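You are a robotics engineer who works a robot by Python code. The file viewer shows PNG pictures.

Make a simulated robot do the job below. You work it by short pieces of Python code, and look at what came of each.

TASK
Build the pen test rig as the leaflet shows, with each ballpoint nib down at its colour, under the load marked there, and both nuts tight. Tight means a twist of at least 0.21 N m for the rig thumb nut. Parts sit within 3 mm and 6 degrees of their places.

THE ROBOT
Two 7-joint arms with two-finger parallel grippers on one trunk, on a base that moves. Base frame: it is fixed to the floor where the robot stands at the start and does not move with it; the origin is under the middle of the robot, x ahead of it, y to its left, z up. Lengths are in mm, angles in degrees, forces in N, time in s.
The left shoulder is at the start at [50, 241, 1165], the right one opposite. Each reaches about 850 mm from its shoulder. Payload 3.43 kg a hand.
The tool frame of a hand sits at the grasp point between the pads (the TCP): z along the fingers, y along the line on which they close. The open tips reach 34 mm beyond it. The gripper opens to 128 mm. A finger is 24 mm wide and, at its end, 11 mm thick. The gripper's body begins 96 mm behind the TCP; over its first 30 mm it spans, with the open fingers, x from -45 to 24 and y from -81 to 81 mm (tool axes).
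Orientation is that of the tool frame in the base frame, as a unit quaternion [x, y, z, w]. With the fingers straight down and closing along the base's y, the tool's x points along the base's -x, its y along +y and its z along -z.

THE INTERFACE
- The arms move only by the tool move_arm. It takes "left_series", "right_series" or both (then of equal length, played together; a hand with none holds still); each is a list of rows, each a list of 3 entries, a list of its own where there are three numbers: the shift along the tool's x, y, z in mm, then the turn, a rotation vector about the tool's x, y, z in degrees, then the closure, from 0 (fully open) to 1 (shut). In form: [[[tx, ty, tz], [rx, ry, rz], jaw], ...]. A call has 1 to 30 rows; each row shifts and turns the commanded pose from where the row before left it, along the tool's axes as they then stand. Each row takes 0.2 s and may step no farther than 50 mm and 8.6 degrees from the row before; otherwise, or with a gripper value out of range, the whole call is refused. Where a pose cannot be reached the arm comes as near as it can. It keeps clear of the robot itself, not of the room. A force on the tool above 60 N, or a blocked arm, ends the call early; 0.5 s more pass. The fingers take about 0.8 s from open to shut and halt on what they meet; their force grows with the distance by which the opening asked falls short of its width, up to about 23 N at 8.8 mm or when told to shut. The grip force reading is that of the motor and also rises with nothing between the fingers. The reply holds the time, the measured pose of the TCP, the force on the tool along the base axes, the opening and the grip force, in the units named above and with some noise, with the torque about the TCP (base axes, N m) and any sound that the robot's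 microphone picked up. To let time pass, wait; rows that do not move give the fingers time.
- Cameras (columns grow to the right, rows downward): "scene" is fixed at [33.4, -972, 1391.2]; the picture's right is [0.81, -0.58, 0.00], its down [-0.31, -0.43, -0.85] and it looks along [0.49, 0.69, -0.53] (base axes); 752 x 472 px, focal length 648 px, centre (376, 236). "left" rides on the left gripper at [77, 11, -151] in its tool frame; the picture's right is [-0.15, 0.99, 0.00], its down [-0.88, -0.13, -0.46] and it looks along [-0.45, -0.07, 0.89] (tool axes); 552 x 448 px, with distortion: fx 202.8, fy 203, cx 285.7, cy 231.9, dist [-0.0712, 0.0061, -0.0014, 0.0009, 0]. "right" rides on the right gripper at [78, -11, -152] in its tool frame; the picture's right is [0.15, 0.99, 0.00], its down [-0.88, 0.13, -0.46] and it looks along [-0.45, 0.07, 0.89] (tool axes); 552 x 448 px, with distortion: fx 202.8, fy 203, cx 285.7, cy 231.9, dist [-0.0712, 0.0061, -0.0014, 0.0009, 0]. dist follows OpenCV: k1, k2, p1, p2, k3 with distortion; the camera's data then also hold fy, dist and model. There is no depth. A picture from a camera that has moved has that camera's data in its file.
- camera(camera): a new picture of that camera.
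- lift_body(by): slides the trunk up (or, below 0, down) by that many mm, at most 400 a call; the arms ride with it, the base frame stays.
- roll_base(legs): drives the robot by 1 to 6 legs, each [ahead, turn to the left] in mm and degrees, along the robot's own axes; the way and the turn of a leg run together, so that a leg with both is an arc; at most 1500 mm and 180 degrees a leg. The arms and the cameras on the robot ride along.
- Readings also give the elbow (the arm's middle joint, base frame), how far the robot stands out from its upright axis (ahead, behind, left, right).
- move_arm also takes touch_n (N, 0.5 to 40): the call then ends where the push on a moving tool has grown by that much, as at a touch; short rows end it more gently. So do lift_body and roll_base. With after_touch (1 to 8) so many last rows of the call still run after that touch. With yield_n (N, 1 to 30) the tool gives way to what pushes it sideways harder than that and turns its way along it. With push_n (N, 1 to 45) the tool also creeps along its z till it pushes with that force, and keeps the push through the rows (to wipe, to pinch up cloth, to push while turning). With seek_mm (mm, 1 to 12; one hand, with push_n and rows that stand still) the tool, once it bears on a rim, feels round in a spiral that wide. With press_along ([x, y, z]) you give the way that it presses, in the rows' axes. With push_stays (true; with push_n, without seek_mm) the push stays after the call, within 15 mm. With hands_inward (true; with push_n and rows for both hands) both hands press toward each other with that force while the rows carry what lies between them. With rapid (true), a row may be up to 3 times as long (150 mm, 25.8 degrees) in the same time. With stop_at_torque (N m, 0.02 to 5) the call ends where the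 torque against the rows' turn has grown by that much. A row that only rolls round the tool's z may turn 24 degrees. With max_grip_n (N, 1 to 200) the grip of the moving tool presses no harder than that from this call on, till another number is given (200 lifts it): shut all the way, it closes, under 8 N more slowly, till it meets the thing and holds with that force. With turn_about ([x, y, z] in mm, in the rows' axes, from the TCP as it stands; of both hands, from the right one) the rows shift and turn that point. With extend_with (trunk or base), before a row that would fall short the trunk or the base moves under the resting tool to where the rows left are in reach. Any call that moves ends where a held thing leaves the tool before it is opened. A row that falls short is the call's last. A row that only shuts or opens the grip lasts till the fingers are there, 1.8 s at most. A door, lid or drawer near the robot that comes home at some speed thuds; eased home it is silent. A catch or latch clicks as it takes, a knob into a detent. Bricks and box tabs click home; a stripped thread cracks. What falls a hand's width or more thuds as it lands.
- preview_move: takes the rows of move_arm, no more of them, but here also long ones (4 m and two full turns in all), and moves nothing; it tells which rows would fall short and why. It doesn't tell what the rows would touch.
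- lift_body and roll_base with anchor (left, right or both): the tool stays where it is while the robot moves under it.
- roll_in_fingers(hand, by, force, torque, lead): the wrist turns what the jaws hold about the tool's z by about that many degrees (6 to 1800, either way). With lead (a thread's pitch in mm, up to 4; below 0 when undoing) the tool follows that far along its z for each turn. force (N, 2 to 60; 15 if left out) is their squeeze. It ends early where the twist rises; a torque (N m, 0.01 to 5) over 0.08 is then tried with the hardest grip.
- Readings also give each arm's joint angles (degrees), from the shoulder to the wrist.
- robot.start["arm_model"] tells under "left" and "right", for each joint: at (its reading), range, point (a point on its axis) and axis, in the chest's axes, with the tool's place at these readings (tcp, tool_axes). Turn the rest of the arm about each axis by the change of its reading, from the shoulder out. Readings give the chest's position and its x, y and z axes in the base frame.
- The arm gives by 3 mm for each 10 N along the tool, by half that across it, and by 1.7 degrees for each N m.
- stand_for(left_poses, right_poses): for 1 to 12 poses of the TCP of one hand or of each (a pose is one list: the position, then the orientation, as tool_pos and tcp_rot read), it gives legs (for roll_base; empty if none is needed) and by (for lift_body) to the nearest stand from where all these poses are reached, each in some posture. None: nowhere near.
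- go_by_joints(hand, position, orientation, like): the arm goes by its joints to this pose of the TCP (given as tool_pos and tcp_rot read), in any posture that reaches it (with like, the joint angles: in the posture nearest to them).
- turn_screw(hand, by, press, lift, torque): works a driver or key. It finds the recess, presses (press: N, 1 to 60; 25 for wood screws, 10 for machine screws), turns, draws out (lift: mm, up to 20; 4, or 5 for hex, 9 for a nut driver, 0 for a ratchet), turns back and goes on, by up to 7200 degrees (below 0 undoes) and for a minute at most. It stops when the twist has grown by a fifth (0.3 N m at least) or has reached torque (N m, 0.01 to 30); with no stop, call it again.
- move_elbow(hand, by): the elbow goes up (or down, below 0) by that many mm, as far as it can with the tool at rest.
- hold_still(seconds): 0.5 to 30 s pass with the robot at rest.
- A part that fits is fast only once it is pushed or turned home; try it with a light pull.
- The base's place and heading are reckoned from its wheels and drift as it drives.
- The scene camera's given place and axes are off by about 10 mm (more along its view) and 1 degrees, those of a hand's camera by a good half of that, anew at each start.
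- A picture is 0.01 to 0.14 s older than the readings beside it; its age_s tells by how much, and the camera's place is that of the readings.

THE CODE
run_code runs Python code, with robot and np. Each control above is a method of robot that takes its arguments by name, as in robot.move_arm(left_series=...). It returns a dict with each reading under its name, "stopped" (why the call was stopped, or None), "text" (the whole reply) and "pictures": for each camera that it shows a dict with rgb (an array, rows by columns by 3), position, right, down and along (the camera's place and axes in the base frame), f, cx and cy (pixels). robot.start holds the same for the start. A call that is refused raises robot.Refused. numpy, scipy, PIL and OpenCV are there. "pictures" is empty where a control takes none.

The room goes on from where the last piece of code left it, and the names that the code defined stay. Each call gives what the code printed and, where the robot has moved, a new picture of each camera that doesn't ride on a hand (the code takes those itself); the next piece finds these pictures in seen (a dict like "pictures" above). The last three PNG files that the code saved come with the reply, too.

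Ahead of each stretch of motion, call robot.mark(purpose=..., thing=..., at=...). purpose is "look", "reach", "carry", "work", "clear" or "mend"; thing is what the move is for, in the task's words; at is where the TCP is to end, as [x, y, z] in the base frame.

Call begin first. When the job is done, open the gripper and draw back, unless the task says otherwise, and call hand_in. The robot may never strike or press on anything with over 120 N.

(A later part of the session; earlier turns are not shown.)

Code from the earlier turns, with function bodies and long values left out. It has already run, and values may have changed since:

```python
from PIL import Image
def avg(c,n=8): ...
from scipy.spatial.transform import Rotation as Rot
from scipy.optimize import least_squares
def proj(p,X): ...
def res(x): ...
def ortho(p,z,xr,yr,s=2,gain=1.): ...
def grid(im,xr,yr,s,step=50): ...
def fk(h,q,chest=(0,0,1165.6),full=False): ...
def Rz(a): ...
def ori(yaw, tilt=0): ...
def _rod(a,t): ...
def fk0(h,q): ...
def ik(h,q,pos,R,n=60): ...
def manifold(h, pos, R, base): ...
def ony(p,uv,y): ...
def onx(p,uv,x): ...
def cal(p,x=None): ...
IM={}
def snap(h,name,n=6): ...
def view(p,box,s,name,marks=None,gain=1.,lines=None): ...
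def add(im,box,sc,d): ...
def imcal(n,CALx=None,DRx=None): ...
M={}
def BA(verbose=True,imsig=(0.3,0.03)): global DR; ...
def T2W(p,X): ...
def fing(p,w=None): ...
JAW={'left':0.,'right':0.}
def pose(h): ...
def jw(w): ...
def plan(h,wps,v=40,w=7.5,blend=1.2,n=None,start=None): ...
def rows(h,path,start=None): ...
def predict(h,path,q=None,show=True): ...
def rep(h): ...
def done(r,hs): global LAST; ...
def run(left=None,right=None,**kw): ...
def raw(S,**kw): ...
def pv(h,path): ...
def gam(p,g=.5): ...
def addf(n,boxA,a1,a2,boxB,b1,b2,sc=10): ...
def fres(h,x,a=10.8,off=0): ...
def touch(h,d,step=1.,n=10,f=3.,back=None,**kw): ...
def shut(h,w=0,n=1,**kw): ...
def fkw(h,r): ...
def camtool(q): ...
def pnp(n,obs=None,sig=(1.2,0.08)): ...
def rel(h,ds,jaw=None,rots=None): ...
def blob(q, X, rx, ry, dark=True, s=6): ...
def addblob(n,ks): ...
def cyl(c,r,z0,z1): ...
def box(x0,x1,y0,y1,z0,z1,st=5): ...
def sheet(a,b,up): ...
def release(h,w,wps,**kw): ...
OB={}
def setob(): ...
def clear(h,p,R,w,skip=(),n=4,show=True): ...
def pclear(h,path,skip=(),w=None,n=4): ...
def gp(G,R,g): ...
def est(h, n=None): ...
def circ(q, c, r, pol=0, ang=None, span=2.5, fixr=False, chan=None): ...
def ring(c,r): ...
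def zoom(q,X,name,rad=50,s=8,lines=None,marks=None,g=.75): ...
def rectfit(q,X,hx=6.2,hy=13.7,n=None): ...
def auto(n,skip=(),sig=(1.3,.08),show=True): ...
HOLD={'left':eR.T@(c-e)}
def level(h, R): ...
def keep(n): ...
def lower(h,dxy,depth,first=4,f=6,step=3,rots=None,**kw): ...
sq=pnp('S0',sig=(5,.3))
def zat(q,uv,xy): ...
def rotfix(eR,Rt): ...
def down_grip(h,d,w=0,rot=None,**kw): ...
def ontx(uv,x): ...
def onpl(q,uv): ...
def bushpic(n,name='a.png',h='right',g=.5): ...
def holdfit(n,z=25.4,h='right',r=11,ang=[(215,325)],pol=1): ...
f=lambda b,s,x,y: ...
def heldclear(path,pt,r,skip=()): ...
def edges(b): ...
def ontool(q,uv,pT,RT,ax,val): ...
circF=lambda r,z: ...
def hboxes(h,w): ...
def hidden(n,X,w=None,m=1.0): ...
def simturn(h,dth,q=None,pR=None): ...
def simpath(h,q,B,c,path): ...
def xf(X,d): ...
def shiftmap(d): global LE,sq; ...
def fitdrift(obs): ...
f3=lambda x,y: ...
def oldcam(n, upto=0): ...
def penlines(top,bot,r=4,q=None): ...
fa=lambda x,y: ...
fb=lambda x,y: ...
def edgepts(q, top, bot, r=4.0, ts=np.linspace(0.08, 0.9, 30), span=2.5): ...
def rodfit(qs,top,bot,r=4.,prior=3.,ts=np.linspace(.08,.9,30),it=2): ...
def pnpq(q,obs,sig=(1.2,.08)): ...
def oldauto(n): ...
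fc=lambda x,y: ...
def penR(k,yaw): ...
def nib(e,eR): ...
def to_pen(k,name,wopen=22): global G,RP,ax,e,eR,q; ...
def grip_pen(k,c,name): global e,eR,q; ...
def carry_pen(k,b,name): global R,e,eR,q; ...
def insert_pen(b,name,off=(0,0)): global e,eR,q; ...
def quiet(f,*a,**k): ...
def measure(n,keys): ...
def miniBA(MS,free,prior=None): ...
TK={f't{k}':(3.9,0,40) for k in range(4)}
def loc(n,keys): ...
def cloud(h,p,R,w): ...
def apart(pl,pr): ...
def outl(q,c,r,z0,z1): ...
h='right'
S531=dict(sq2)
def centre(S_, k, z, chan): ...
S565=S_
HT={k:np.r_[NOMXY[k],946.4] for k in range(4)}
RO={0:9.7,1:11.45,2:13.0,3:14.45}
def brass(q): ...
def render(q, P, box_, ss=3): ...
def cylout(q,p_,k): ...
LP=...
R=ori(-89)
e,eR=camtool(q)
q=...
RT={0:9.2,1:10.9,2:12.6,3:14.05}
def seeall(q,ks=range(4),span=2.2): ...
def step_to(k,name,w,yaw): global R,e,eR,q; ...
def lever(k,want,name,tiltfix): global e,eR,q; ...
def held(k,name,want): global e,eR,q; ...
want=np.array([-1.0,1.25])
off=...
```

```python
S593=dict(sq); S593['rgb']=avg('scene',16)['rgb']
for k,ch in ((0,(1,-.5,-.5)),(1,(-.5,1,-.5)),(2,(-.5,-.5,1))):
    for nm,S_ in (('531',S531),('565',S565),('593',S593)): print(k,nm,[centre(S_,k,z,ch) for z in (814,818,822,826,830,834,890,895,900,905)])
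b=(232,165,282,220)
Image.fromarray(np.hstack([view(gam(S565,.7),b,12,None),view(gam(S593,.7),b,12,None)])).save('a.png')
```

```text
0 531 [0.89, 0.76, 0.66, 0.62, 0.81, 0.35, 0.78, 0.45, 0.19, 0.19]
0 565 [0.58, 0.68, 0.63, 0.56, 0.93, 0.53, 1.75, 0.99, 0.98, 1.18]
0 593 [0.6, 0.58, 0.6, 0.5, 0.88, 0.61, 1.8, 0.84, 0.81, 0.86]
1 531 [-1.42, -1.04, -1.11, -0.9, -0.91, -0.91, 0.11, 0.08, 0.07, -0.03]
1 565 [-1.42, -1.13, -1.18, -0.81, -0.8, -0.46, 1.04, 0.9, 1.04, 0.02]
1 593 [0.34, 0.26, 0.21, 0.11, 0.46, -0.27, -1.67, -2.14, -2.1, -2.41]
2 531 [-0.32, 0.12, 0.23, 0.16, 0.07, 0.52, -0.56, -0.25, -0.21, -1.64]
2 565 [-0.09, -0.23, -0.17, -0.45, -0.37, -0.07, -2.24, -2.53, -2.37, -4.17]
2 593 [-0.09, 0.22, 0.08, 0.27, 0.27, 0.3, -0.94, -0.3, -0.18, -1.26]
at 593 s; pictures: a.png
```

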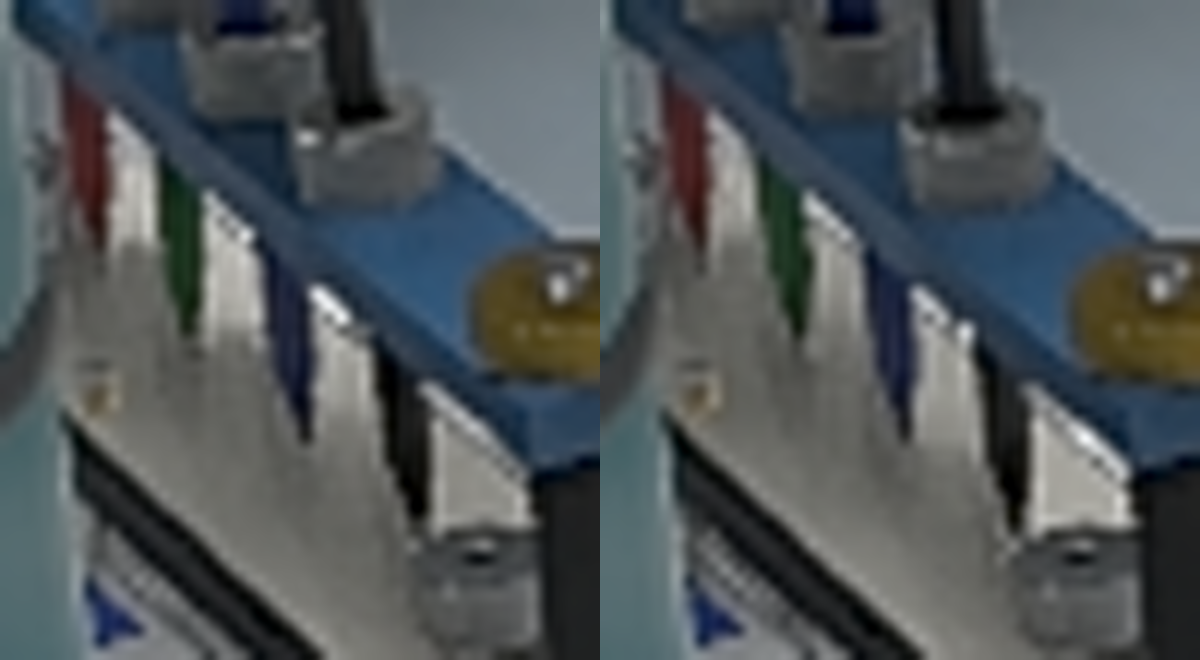

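```python
want=np.array([1.0,-1.35]); dd=np.r_[want-off[:2],0]
raw({h:rel(h,[dd*.45+[0,0,-.6],dd*.35])}); off=held(1,'r51d',want)
if np.linalg.norm(off[:2]-want)>0.5:
    raw({h:rel(h,[np.r_[(want-off[:2])*.75,0]])}); off=held(1,'r51e',want)
S_=dict(sq); S_['rgb']=avg('scene',16)['rgb']; print([centre(S_,1,z,(-.5,1,-.5)) for z in (814,818,822,826,830,834,890,895,900,905)])
```

```text
right t=594.0 stop=None pos=[463.4 105.8 968.5] yaw=-89.19 tilt=1.62 roll=0.15 F=[0.2, 0.2, -0.4] T=[0.01, -0.01, 0.04] w=22.4 gf=11.0 elbow=[498.6, -184.7, 1200.6] q=[86.0, -15.8, -87.5, 58.2, -95.0, 92.6, 10.3] chestz=1220.7
extra {"right joints allow a turn about the tool's z of": [160.0, -180.0]}
r51d cam in tool [  77.99  -10.94 -152.3 ] [-0.4489, 0.0669, 0.8911]
circle [463.87 104.81 948.52] d=22.45 inl 45 / 72
held at [ 1.32 -1.51  2.12] want [ 1.   -1.35] z pic/est 969.9243351670198 968.6075835940134
box (np.int64(232), np.int64(156), np.int64(342), np.int64(266)) scale 8
[0.43, 0.64, 0.46, 0.37, 0.55, 0.43, 0.46, 0.13, -0.32, 0.24]
at 594 s; pictures: scene, a.png
```

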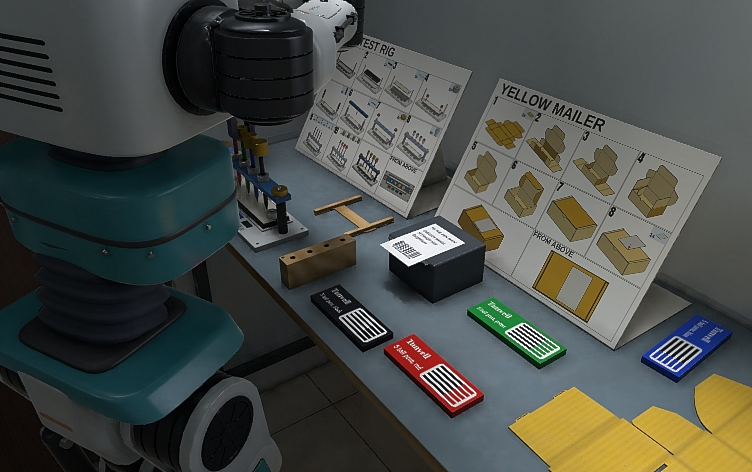

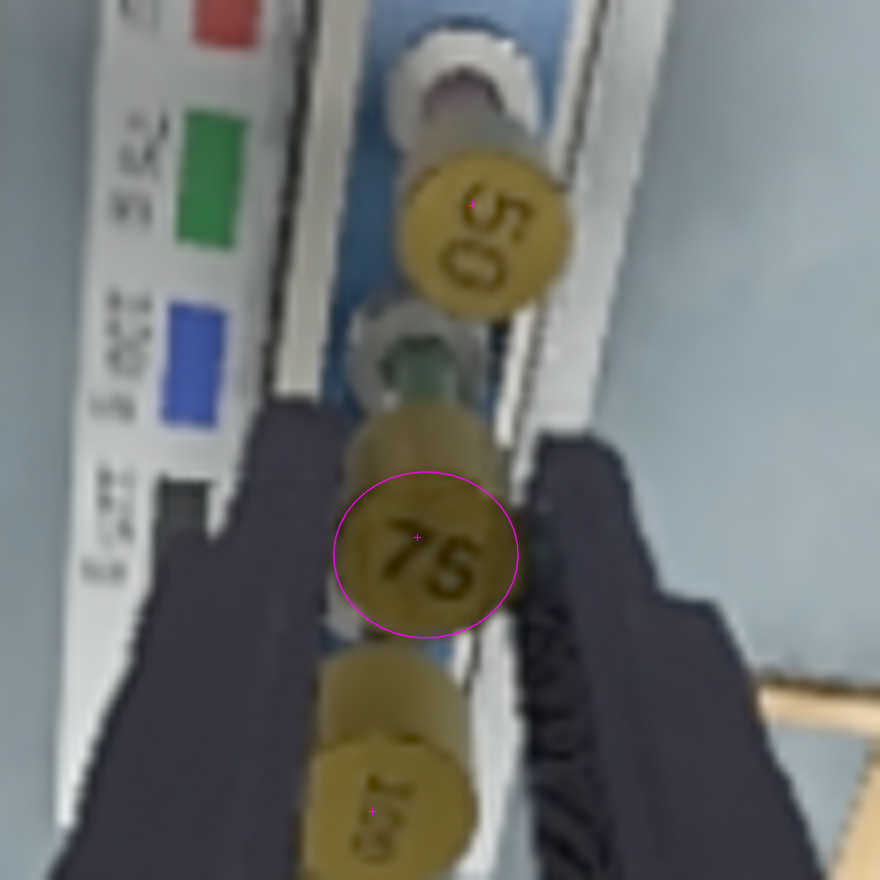

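```python
raw({h:rel(h,[[0,0,-1.7]])+[[[0,0,0],[0,0,0],JAW[h]],[[0,0,0],[0,0,0],jw(36)]]})
done(robot.hold_still(seconds=6),[])
LP[1]=HT[1]+[1.3,-1.5,0]; LP[0]=HT[0]+[1.8,-2.7,0]; LP[3]=HT[3]+[1.3,-1,0]
snap(h,'r52'); q=loc('r52',{}); e,eR=camtool(q); print(e); seeall(q,(0,1,2),span=3)
view(gam(q,.65),(225,100,345,300),5,'a.png',lines=[ring(LP[k],RT[k]) for k in range(3)],marks=HT)
p,Rn=pose(h); G=gp(LP[0],R,[0,0,20]); pa=plan(h,[(np.r_[p[:2],G[2]+27],Rn,36,16),(G+[0,0,27],R,33,25),(G,R,33,12),(G+[-3,5,1],R,33,12)],blend=.8); predict(h,pa); pv(h,pa)
apart([(pose('left')[0],pose('left')[1],JAW['left'])],pa)
```

```text
right t=595.1 stop=None pos=[462.7 106.2 965.9] yaw=-89.19 tilt=1.62 roll=0.15 F=[0.5, -0.1, 0.2] T=[-0.01, -0.01, 0.01] w=36.0 gf=0.0 elbow=[500.7, -184.1, 1199.4] q=[85.9, -15.8, -87.7, 58.1, -95.0, 92.4, 10.3] chestz=1220.7
extra {"right joints allow a turn about the tool's z of": [160.0, -180.0]}
r52 cam in tool [  78.25  -10.43 -153.5 ] [-0.4508, 0.0671, 0.8901]
r52 {'scr_FL': [-0.0, 0.0], 'scr_BL': [-0.3, 0.1], 'nutLtop': [0.3, 0.0], 'pLtip': [0.2, -0.2], 'red': [-0.2, 0.0], 'green': [-0.0, 0.0]}
[464.22 106.8  968.17]
load 0 [ 1.88 -2.84] |3.41|  d=19.26 inl 52 / 72
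load 1 [ 1.5  -0.83] |1.72|  d=22.81 inl 50 / 72
load 2 [ 1.57 -0.56] |1.67|  d=25.29 inl 43 / 72
right elbow end [ 461. -152. 1204.] ymax -152.0 zmin 1204.0 q end [ 86. -26. -87.  41. -95.  90.   3.] margin [ 81.  -3.  60.  39.  69.  21. 161.]
preview right hand would fall short: row 3, 4, 6, 7 (row 3: the arm would meet the robot's body; short by 10.0 mm and 0.0 degrees; no clear posture reaches the last pose from here; it does with the tool turned by [10.0, 11.0, 0.0] degrees about the base axes; with extend_with the robot looks for a place from which the rows are in reach)
hands apart [64, 57, 40, 28, 35, 43, 41]
at 601 s; pictures: scene, a.png
```

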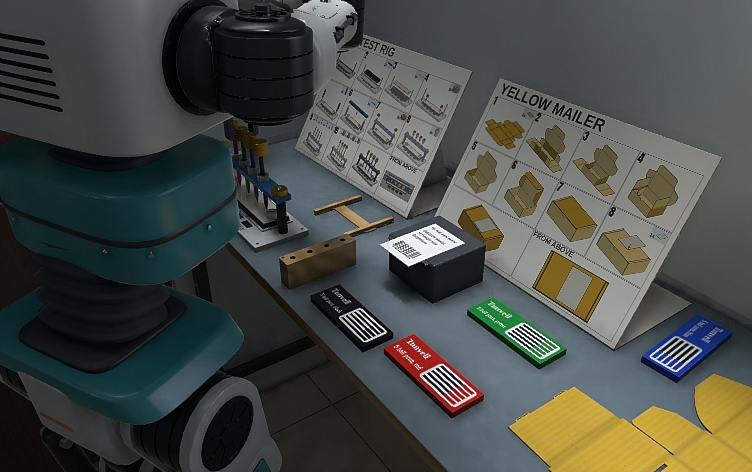

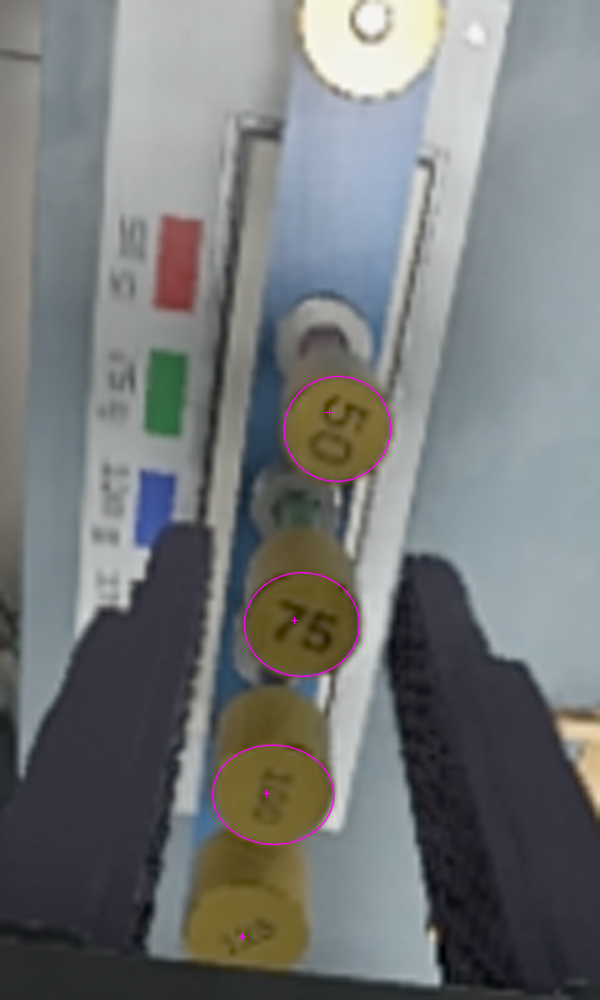

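```python
OB['L1']=cyl(LP[1],11.5,924,947.5)
p,Rn=pose('right'); PKR=np.array([560,-260,1030.])
pr_=plan('right',[(p+[0,0,40],Rn,38,22),(p+[16,-55,58],ori(-86),44,44),(PKR,ori(-70),60,48)]); predict('right',pr_); pclear('right',pr_,skip=('p0','p1','p2','p3'))
RL=ori(88); LP[0]=HT[0]+[1.8,-2.7,0]; GL=gp(LP[0],RL,[0,0,20])
pl_=plan('left',[(GL+[28,42,48],ori(66),33,30),(GL+[0,0,28],RL,33,22),(GL+[0,0,9],RL,33,15),(GL,RL,33,9)]); predict('left',pl_); pclear('left',pl_,skip=('p0','p1','p2','p3'))
apart(pl_,pr_)
robot.mark(purpose='mend',thing='50 g load',at=GL.tolist())
run(left=pl_,right=pr_)
h='left'; R=RL; snap(h,'l82'); q=loc('l82',{}); e,eR=camtool(q); print(e,rotfix(eR,R),est(h,'l82')[0]); seeall(q,span=2.6)
view(gam(q,.65),(215,10,345,250),5,'a.png',lines=[ring(LP[k],RT[k]) for k in range(4)],marks=HT)
```

```text
right elbow end [ 565. -556. 1214.] ymax -185.0 zmin 1204.0 q end [ 86.  59. -76. 126. -85. 100. -15.] margin [ 80.   7.  60.  18.  69.  15. 157.]
path clear [('L1', (5.4, 'tip1', 0)), ('L2', (19.5, 'tip1', 0)), ('L0', (21.0, 'tip1', 0)), ('L3', (39.9, 'tip-1', 3))]
left elbow end [ 208.  293. 1254.] ymax 293.0 zmin 1254.0 q end [  99.   39. -105.  102.   95.  -80.  122.] margin [68. 50. 42. 42. 64. 21. 50.]
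path clear [('L0', (6.6, 'tip1', 13)), ('L1', (18.8, 'tip-1', 13)), ('wall', (41.4, 'back', 0)), ('bH0', (51.5, 'tip1', 15))]
hands apart [55, 23, 16, 33, 55, 79, 104, 130, 157, 185, 210, 212, 200, 198, 198, 198]
left t=604.8 stop=None pos=[465.  145.8 967.3] yaw=88.06 tilt=-0.00 roll=0.16 F=[0.4, -0.1, 0.1] T=[0.0, -0.01, 0.05] w=33.5 gf=0.1 elbow=[206.2, 292.6, 1251.9] q=[97.7, 39.1, -103.7, 101.2, 94.3, -80.3, 121.7] chestz=1223.4
right t=604.8 stop=None pos=[ 560.9 -258.5 1030.2] yaw=-70.05 tilt=0.25 roll=0.04 F=[-0.7, 0.0, -0.6] T=[0.0, 0.01, -0.03] w=59.9 gf=0.1 elbow=[563.0, -554.0, 1208.8] q=[84.3, 58.3, -74.5, 125.7, -86.4, 100.7, -15.3] chestz=1223.4
extra {"left joints allow a turn about the tool's z of": [290.0, -50.0], "right joints allow a turn about the tool's z of": [180.0, -150.0]}
l82 cam in tool [  76.48   13.14 -151.26] [-0.4493, -0.0684, 0.8908]
l82 {'scr_FR': [0.1, 0.1], 'scr_BR': [-0.1, 0.0], 'pRtip': [-0.0, -0.0], 'pLtip': [-0.2, -0.1], 'red': [0.2, 0.1], 'green': [0.0, -0.1], 'blue': [-0.2, -0.1], 'black': [0.1, 0.1]}
[465.   145.21 966.55] [ 0.06 -0.09  0.18] [464.18 145.66 967.28]
load 0 [ 1.38 -1.24] |1.86|  d=18.28 inl 62 / 72
load 1 [1.46 0.99] |1.77|  d=22.26 inl 46 / 72
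load 2 [0.39 1.51] |1.56|  d=25.03 inl 71 / 72
load 3 [0.57 2.49] |2.56|  d=28.48 inl 60 / 72
at 605 s; pictures: scene, a.png
```

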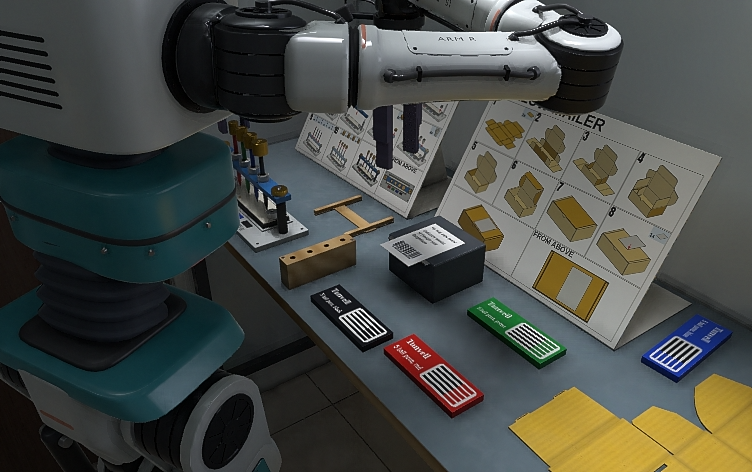

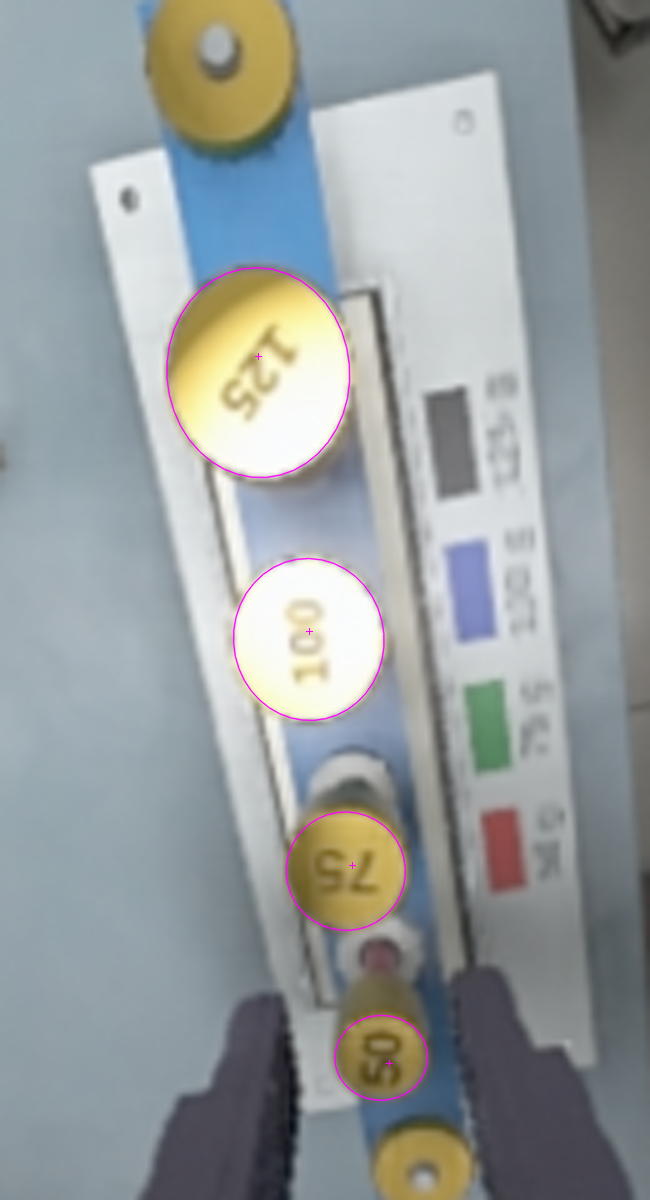

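```python
snap('right','r53')
M['L0']=np.array([464.2,144.2,947.]); M['L1o']=np.array([464.2,103.0,947.])
for k in (1,2,3): M[f'L{k}n']=np.r_[HT[k][:2]+[1,.7],947.]
names=[f'l{i}' for i in range(54,83)]+[f'r{i}' for i in list(range(29,49))+[50,52,53]]
names=[n for n in names if n in IM and n not in ('r33','r34')]
def valid(n):
    i=int(n[1:]); K={}
    if n[0]=='l':
        if 61<=i<=74: K['t0']=TK['t0']
        if 65<=i<=78: K['t1']=TK['t1']
        if 69<=i<=80: K['t2']=TK['t2']
        if i>=80: K['L0']=(9.2,0,50)
        if i==82: K.update({f'L{k}n':(RT[k]+.1,0,44) for k in (1,2,3)})
    else:
        if i<=32: K.update({k:TK[k] for k in ('t0','t1','t2')})
        if i>=35: K['L0']=(9.25,0,52)
        if 39<=i<=50: K['L1o']=(11.1,0,50)
        if i==52: K.update({f'L{k}n':(RT[k]+.2,0,42) for k in (1,2)})
    return K
MS2={}
for n in names:
    try: ms=measure(n,valid(n))
    except Exception as ex: print(n,ex); continue
    ms={k:u for k,u in ms.items() if not k.startswith(('bH','w'))}
    if len(ms)>=4: MS2[n]=ms
from collections import Counter
print(len(MS2),Counter(k for v in MS2.values() for k in v))
from scipy.sparse import lil_matrix
def BA2(MS,mount=(.3,.3),rs=.06):
    ns=list(MS); ks=sorted({k for v in MS.values() for k in v}); Q0={n:imcal(n) for n in ns}; X0=np.array([M[k] for k in ks]); nk=len(ks)
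    ps=np.array([(3,3,3) if k[0] in 'tL' else (1,1,1) if k[0] in 'pn' else (.4,.4,.4) for k in ks])
    def cam(n,x,j):
        q_=dict(Q0[n]); m=x[3*nk+(0 if n[0]=='l' else 6):][:6]; C=np.array([q_['right'],q_['down'],q_['along']]).T
        a=x[3*nk+12+6*j:][:6]; Rr=Rot.from_rotvec(np.radians(a[3:])).as_matrix()@C@Rot.from_rotvec(np.radians(m[3:])).as_matrix()
        q_['position']=q_['position']+a[:3]+C@m[:3]; q_['right'],q_['down'],q_['along']=Rr.T; return q_
    def res(x):
        X=X0+x[:3*nk].reshape(-1,3); r=[(x[:3*nk].reshape(-1,3)/ps).ravel(),x[3*nk:3*nk+12]/np.tile(np.repeat((1.5,mount[0]),3),2)]
        for j,n in enumerate(ns):
            idx=[ks.index(k) for k in MS[n]]; r+=[(proj(cam(n,x,j),X[idx])-np.array(list(MS[n].values()))).ravel()/.2,x[3*nk+12+6*j:][:6]/np.repeat((1.0,rs),3)]
        return np.concatenate(r)
    N=3*nk+12+6*len(ns); m_=len(res(np.zeros(N))); Sp=lil_matrix((m_,N),dtype=int)
    for i in range(3*nk+12): Sp[i,i]=1
    row=3*nk+12
    for j,n in enumerate(ns):
        for k in MS[n]:
            Sp[row:row+2,3*ks.index(k):3*ks.index(k)+3]=1; Sp[row:row+2,3*nk:3*nk+12]=1; Sp[row:row+2,3*nk+12+6*j:3*nk+18+6*j]=1; row+=2
        for i in range(6): Sp[row+i,3*nk+12+6*j+i]=1
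        row+=6
    s=least_squares(res,np.zeros(N),jac_sparsity=Sp,loss='soft_l1',x_scale='jac',max_nfev=40); X=dict(zip(ks,X0+s.x[:3*nk].reshape(-1,3)))
    print('mounts',s.x[3*nk:3*nk+12].round(2),'cost',round(s.cost))
    for k in ks: print(k,X[k].round(2),(X[k]-M[k]).round(2))
    return X,{n:cam(n,s.x,j) for j,n in enumerate(ns)}
X2,Q2=BA2(MS2)
```

```text
r53 cam in tool [  75.96  -12.3  -151.75] [-0.4509, 0.0679, 0.8899]
46 Counter({'green': 44, 'blue': 43, 'red': 38, 'black': 34, 'pLtip': 30, 'pRtip': 26, 'scr_FR': 21, 'scr_FL': 14, 'L0': 14, 't0': 13, 'nutLtop': 12, 't1': 10, 'L1o': 10, 't2': 9, 'scr_BR': 8, 'hs1': 7, 'scr_BL': 5, 'L1n': 2, 'hs2': 1, 'L2n': 1, 'L3n': 1})
mounts [-1.05 -0.57 -0.15 -0.07  0.04  0.13  0.72 -0.95 -0.5  -0.19 -0.03  0.04] cost 149
L0 [464.01 144.14 947.62] [-0.19 -0.06  0.62]
L1n [463.98 106.64 947.82] [ 0.33 -0.31  0.82]
L1o [463.96 103.18 947.46] [-0.24  0.18  0.46]
L2n [463.28  67.41 946.99] [-0.52  0.46 -0.01]
L3n [463.55  28.41 946.74] [-0.35  1.46 -0.26]
black [420.13  26.17 790.78] [-0.07 -0.07  0.02]
blue [419.85  66.19 790.74] [-0.21  0.3  -0.04]
green [419.61 106.16 790.76] [-0.1   0.25  0.03]
hs1 [ 397.94 -169.95  828.3 ] [ 0.34  0.   -0.4 ]
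hs2 [ 519.67 -187.65  828.65] [-0.18  0.   -0.05]
nutLtop [461.5  211.43 880.97] [-0.55 -0.   -0.03]
pLtip [461.45 211.33 885.01] [-0.3  -0.12  1.01]
pRtip [463.   -38.37 885.18] [0.05 0.13 1.18]
red [419.36 146.16 790.83] [0.01 0.04 0.12]
scr_BL [495.48 221.26 790.66] [-0.2  -0.09 -0.03]
scr_BR [497.03 -48.28 790.69] [-0.12 -0.09 -0.09]
scr_FL [404.57 220.83 791.08] [-0.06  0.03  0.36]
scr_FR [406.   -48.8  790.54] [-0.01 -0.2  -0.24]
t0 [462.65 145.53 937.11] [0.03 0.19 0.21]
t1 [463.02 105.19 937.46] [-0.21 -0.11  0.56]
t2 [463.45  66.03 935.95] [ 0.1   0.13 -0.95]
at 605 s; pictures: none, as the robot has not moved
```

```python
for k in X2:
    if k[0] not in 'tL': M[k]=X2[k].copy()
NOMXY={0:(461.9,146.45),1:(462.15,106.45),2:(462.4,66.45),3:(462.6,26.45)}; ZTOP=947.5
HT={k:np.r_[NOMXY[k],ZTOP] for k in range(4)}
for k in range(4): LP[k][2]=ZTOP
q=loc('l82',{}); e,eR=camtool(q); seeall(q)
shut(h,0,max_grip_n=10)
snap(h,'l83'); q,_=quiet(loc,'l83',{}); e,eR=camtool(q)
c_,_=circ(q,np.r_[e[0],LP[0][1],ZTOP],RT[0],0,span=2); HOLD[h]=eR.T@(c_-e); print('hold',HOLD[h],'at',c_-HT[0])
want=np.array([-1.15,1.45]); rot=np.array([-1.5,0,0])+rotfix(eR,R)*[0,1,0]
R2=Rot.from_rotvec(np.radians(rot)).as_matrix()@eR; dd=gp(HT[0]+np.r_[want,1.4],R2,HOLD[h])-e; print(dd,rot)
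raw({h:rel(h,[dd*[.35,.35,1],dd*[.3,.3,0],dd*[.15,.15,0]],rots=[rot/2,rot/2])})
off=held(0,'l84',want)
S_=dict(sq); S_['rgb']=avg('scene',16)['rgb']; print([centre(S_,0,z,(1,-.5,-.5)) for z in (814,818,822,826,830,834,890,895,900,905)],[centre(S593,0,z,(1,-.5,-.5)) for z in (814,818,822,826,830,834,890,895,900,905)])
```

```text
l82 {'scr_FR': [0.0, 0.1], 'scr_BR': [0.1, 0.1], 'pRtip': [-0.1, -0.2], 'pLtip': [-0.0, -0.1], 'red': [0.1, 0.0], 'green': [0.0, -0.0], 'blue': [-0.1, 0.0], 'black': [0.1, 0.1]}
load 0 [ 1.89 -1.61] |2.48|  d=18.23 inl 60 / 72
load 1 [1.89 0.7 ] |2.02|  d=22.21 inl 46 / 72
load 2 [0.74 1.31] |1.51|  d=24.97 inl 70 / 72
load 3 [0.83 2.41] |2.55|  d=28.41 inl 60 / 72
left t=606.4 stop=None pos=[465.  145.8 967.2] yaw=87.89 tilt=-0.00 roll=0.16 F=[0.1, -0.2, 0.8] T=[-0.02, 0.01, 0.04] w=18.6 gf=9.2 elbow=[206.2, 292.6, 1251.9] q=[97.7, 39.1, -103.7, 101.2, 94.2, -80.2, 121.7] chestz=1223.4
extra {"left joints allow a turn about the tool's z of": [290.0, -50.0]}
l83 cam in tool [  76.52   13.02 -151.26] [-0.4495, -0.0675, 0.8907]
circle [465.03 145.47 947.5 ] d=18.48 inl 62 / 72
hold [-0.26 -0.14 19.76] at [ 3.13 -0.98  0.  ]
[-4.31  2.95  1.4 ] [-1.5  -0.07  0.  ]
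left t=607.2 stop=None pos=[460.7 145.9 967. ] yaw=88.06 tilt=-1.54 roll=-0.27 F=[-0.2, 0.3, 0.2] T=[0.01, -0.02, 0.02] w=18.4 gf=8.6 elbow=[203.4, 296.2, 1250.1] q=[97.5, 40.6, -103.1, 102.0, 95.0, -79.8, 120.9] chestz=1223.4
extra {"left joints allow a turn about the tool's z of": [290.0, -50.0]}
l84 cam in tool [  77.06   11.91 -151.55] [-0.451, -0.0673, 0.8901]
circle [461.16 145.59 948.29] d=18.61 inl 65 / 72
held at [-0.77 -0.92  0.79] want [-1.15  1.45] z pic/est 968.0519707897611 967.816684297899
box (np.int64(237), np.int64(180), np.int64(347), np.int64(290)) scale 8
[-0.45, -0.43, -0.54, -0.81, -0.51, -0.71, 0.45, 0.29, -0.02, 0.24] [1.24, 1.22, 1.23, 1.13, 1.51, 1.24, 2.43, 1.47, 1.42, 1.49]
at 607 s; pictures: scene, a.png
```

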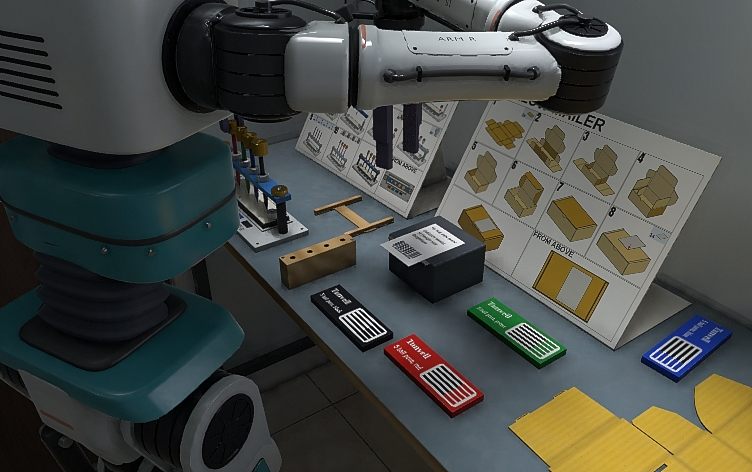

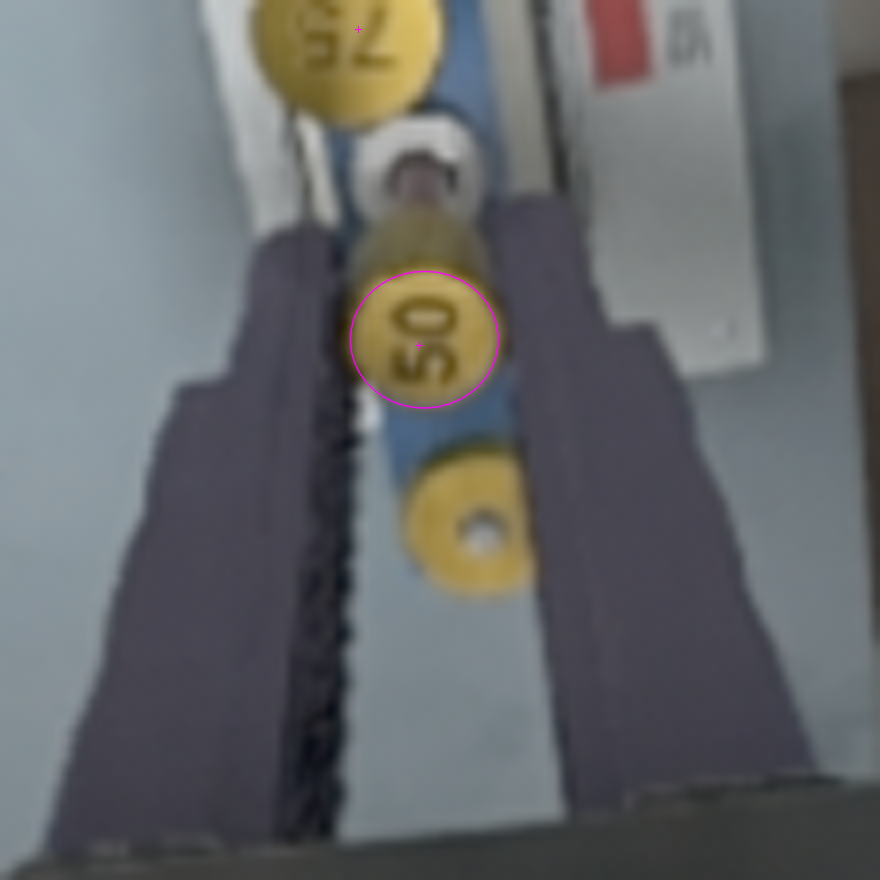

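```python
want=np.array([-1.35,0.7])
raw({h:rel(h,[np.r_[(want-off[:2])*.85,0]])}); off=held(0,'l85',want)
S_=dict(sq); S_['rgb']=avg('scene',16)['rgb']; print([centre(S_,0,z,(1,-.5,-.5)) for z in (814,818,822,826,830,834,890,895,900,905)])
Lt=HT[0]+off
zoom(q,Lt-[0,0,10],'a.png',rad=25,s=18,g=.65,lines=[ring(Lt,RT[0]),ring(Lt-[0,0,22.3],RO[0])])
```

```text
left t=607.6 stop=None pos=[459.8 146.6 966.4] yaw=88.06 tilt=-1.54 roll=-0.27 F=[0.6, 1.1, -0.1] T=[-0.01, 0.04, -0.01] w=18.4 gf=8.9 elbow=[197.4, 297.3, 1251.6] q=[97.5, 41.0, -103.1, 102.1, 95.0, -79.8, 120.6] chestz=1223.4
extra {"left joints allow a turn about the tool's z of": [290.0, -50.0]}
l85 cam in tool [  76.15   13.04 -153.48] [-0.4511, -0.0676, 0.89]
circle [459.89 147.45 948.74] d=18.57 inl 62 / 72
held at [-2.05  0.95  1.24] want [-1.35  0.7 ] z pic/est 968.4991405912358 968.0569415610516
box (np.int64(237), np.int64(180), np.int64(347), np.int64(290)) scale 8
[0.49, 0.51, 0.49, 0.12, 0.24, 0.19, -0.28, -0.54, -0.89, -1.03]
box (np.int64(265), np.int64(193), np.int64(315), np.int64(243)) scale 18
at 608 s; pictures: scene, a.png
```

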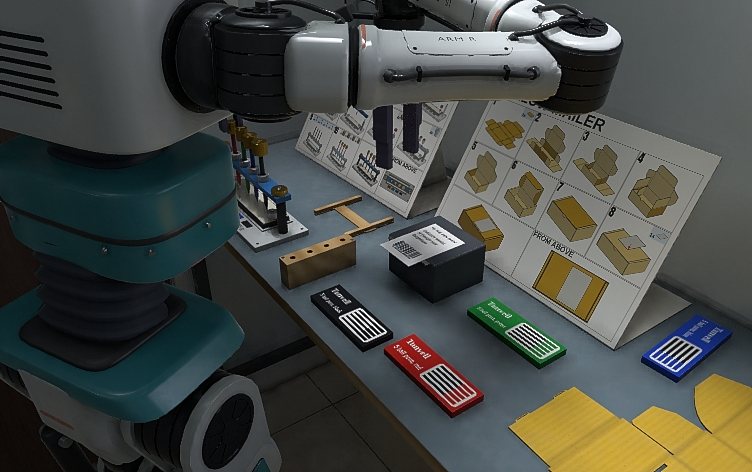

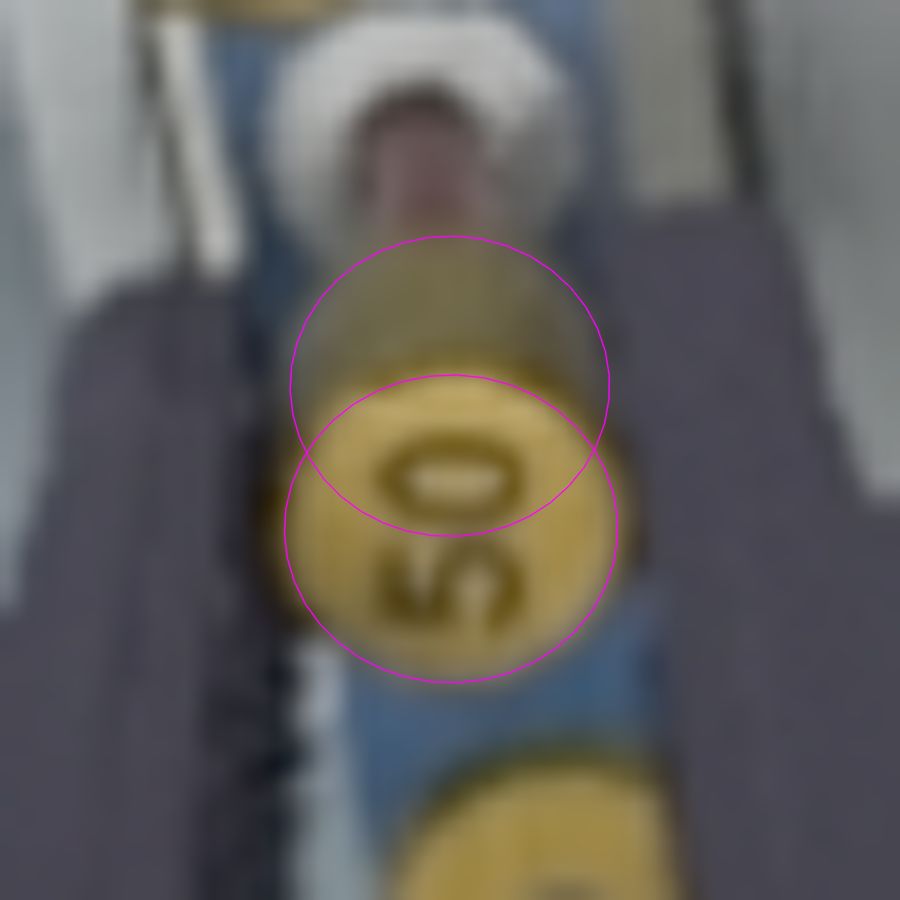

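```python
raw({h:rel(h,[[0.9,-0.4,-0.4],[0,0,-0.7]])+[[[0,0,0],[0,0,0],JAW[h]],[[0,0,0],[0,0,0],jw(33)]]})
LP[0]=HT[0]+[-1.2,0.5,0]
for i,t_ in enumerate((3,12)):
    r=robot.hold_still(seconds=t_); LAST=r
    snap(h,f'l{86+i}'); q,_=quiet(loc,f'l{86+i}',{}); print(r['time']); seeall(q)
view(gam(q,.65),(215,10,345,250),5,'a.png',lines=[ring(LP[k],RT[k]) for k in range(4)],marks=HT)
```

```text
left t=608.9 stop=None pos=[459.3 146.2 966.7] yaw=88.06 tilt=-1.54 roll=-0.11 F=[0.5, 0.6, 0.9] T=[0.0, 0.02, 0.04] w=32.5 gf=0.1 elbow=[202.8, 298.7, 1249.4] q=[97.3, 40.7, -103.2, 101.8, 94.9, -79.7, 120.7] chestz=1223.4
extra {"left joints allow a turn about the tool's z of": [290.0, -50.0]}
l86 cam in tool [  75.9    10.78 -151.14] [-0.4515, -0.0689, 0.8896]
611.9
load 0 [-1.08  2.24] |2.48|  d=18.34 inl 51 / 72
load 1 [1.69 0.36] |1.72|  d=21.91 inl 60 / 72
load 2 [0.62 1.25] |1.39|  d=24.80 inl 71 / 72
load 3 [0.54 2.39] |2.45|  d=28.28 inl 66 / 72
l87 cam in tool [  75.9    10.78 -151.24] [-0.4515, -0.0689, 0.8896]
623.9
load 0 [-1.07  2.19] |2.43|  d=18.29 inl 51 / 72
load 1 [1.73 0.32] |1.76|  d=21.94 inl 59 / 72
load 2 [0.67 1.2 ] |1.38|  d=24.77 inl 71 / 72
load 3 [0.58 2.39] |2.46|  d=28.28 inl 66 / 72
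at 624 s; pictures: scene, a.png
```

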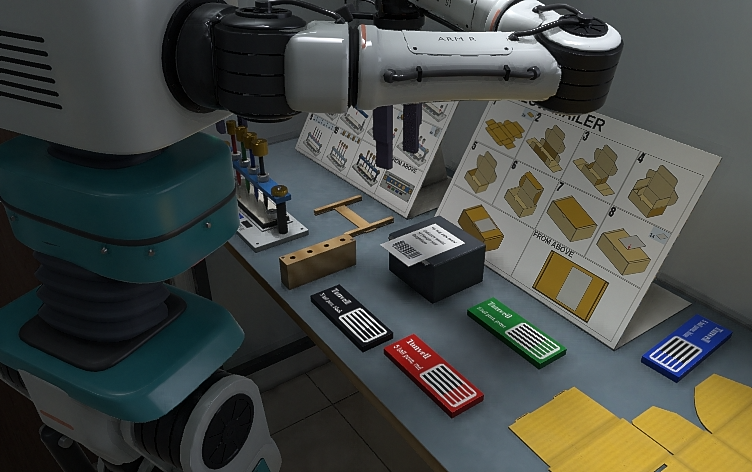

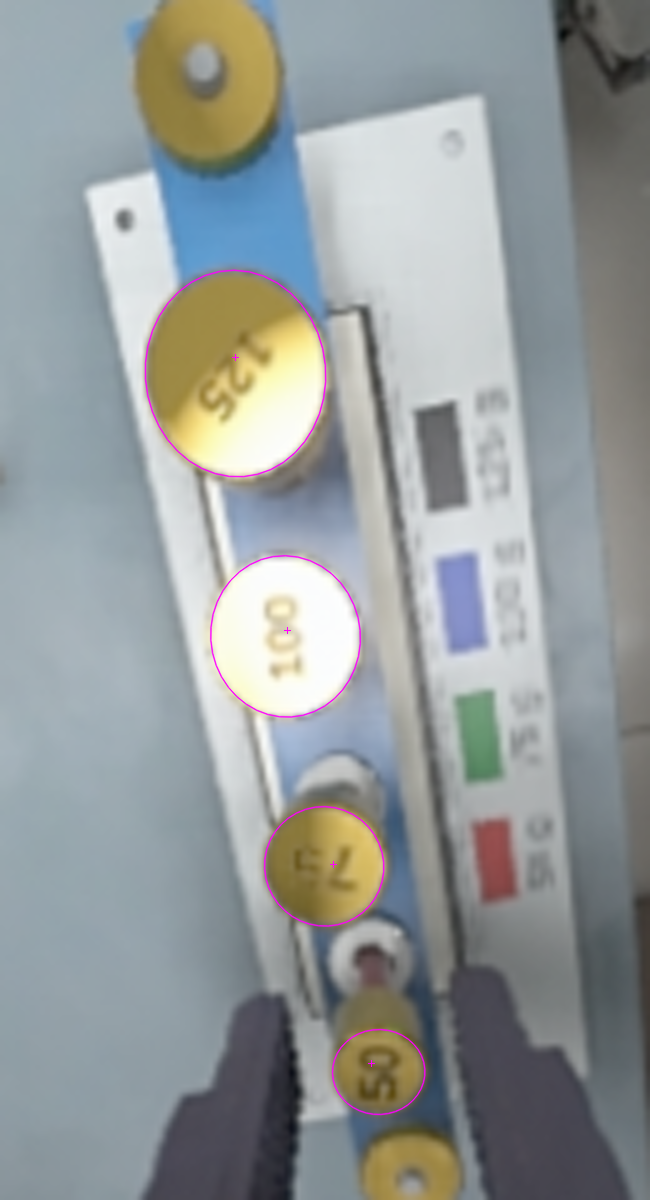

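```python
for k in range(4): OB[f'L{k}']=cyl(LP[k],RO[k],924,948)
p,Rn=pose('left'); PKL=np.array([550,265,1050.])
pl_=plan('left',[(p+[0,0,42],Rn,36,22),(p+[22,34,66],ori(72),48,35),(PKL,ori(25),60,35)]); predict('left',pl_); pclear('left',pl_,skip=('p0',))
robot.mark(purpose='clear',thing='50 g load',at=PKL.tolist())
run(left=pl_,max_grip_n=200)
snap('left','l88'); q=loc('l88',{}); 
L=[]
for k in range(4): L+=cylout(q,[*LP[k],0,0],k)[:1]
view(gam(q,.7),(60,40,330,230),4,'a.png',lines=L)
S_=dict(sq); S_['rgb']=avg('scene',16)['rgb']
L=[]
for k in range(4): L+=cylout(S_,[*LP[k],0,0],k)
Image.fromarray(np.hstack([view(gam(S_,.6),(222,110,312,252),7,None,lines=L),view(gam(S_,.6),(222,110,312,252),7,None)])).save('b.png')
snap('right','r54'); qr=imcal('r54'); view(gam(qr,.7),(0,0,552,448),2,'c.png')
```

```text
left elbow end [ 250.  264. 1270.] ymax 297.0 zmin 1254.0 q end [100.  30. -97.  61.  99. -92.  29.] margin [67. 53. 44. 42. 64. 23. 51.]
path clear [('L0', (5.7, 'tip-1', 0)), ('L1', (17.2, 'tip-1', 0)), ('p1', (26.0, 'tip-1', 0)), ('wall', (50.1, 'back', 11))]
left t=626.8 stop=None pos=[ 550.7  266.9 1049.6] yaw=24.96 tilt=0.00 roll=0.00 F=[-0.9, 0.4, 0.3] T=[-0.01, 0.03, 0.02] w=59.5 gf=0.1 elbow=[251.4, 260.7, 1267.9] q=[100.8, 29.4, -98.0, 60.3, 99.4, -92.3, 28.0] chestz=1220.6
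extra {"left joints allow a turn about the tool's z of": [200.0, -140.0]}
l88 cam in tool [  75.99   11.87 -151.3 ] [-0.4521, -0.0671, 0.8894]
l88 {'scr_FL': [-0.4, 0.1], 'scr_FR': [0.1, -0.2], 'scr_BL': [-0.1, -0.1], 'red': [0.1, 0.1], 'green': [0.1, 0.0], 'blue': [-0.0, 0.0], 'black': [-0.0, 0.0]}
r54 cam in tool [  75.86  -12.33 -151.65] [-0.4508, 0.068, 0.89]
at 627 s; pictures: scene, a.png, b.png, c.png
```

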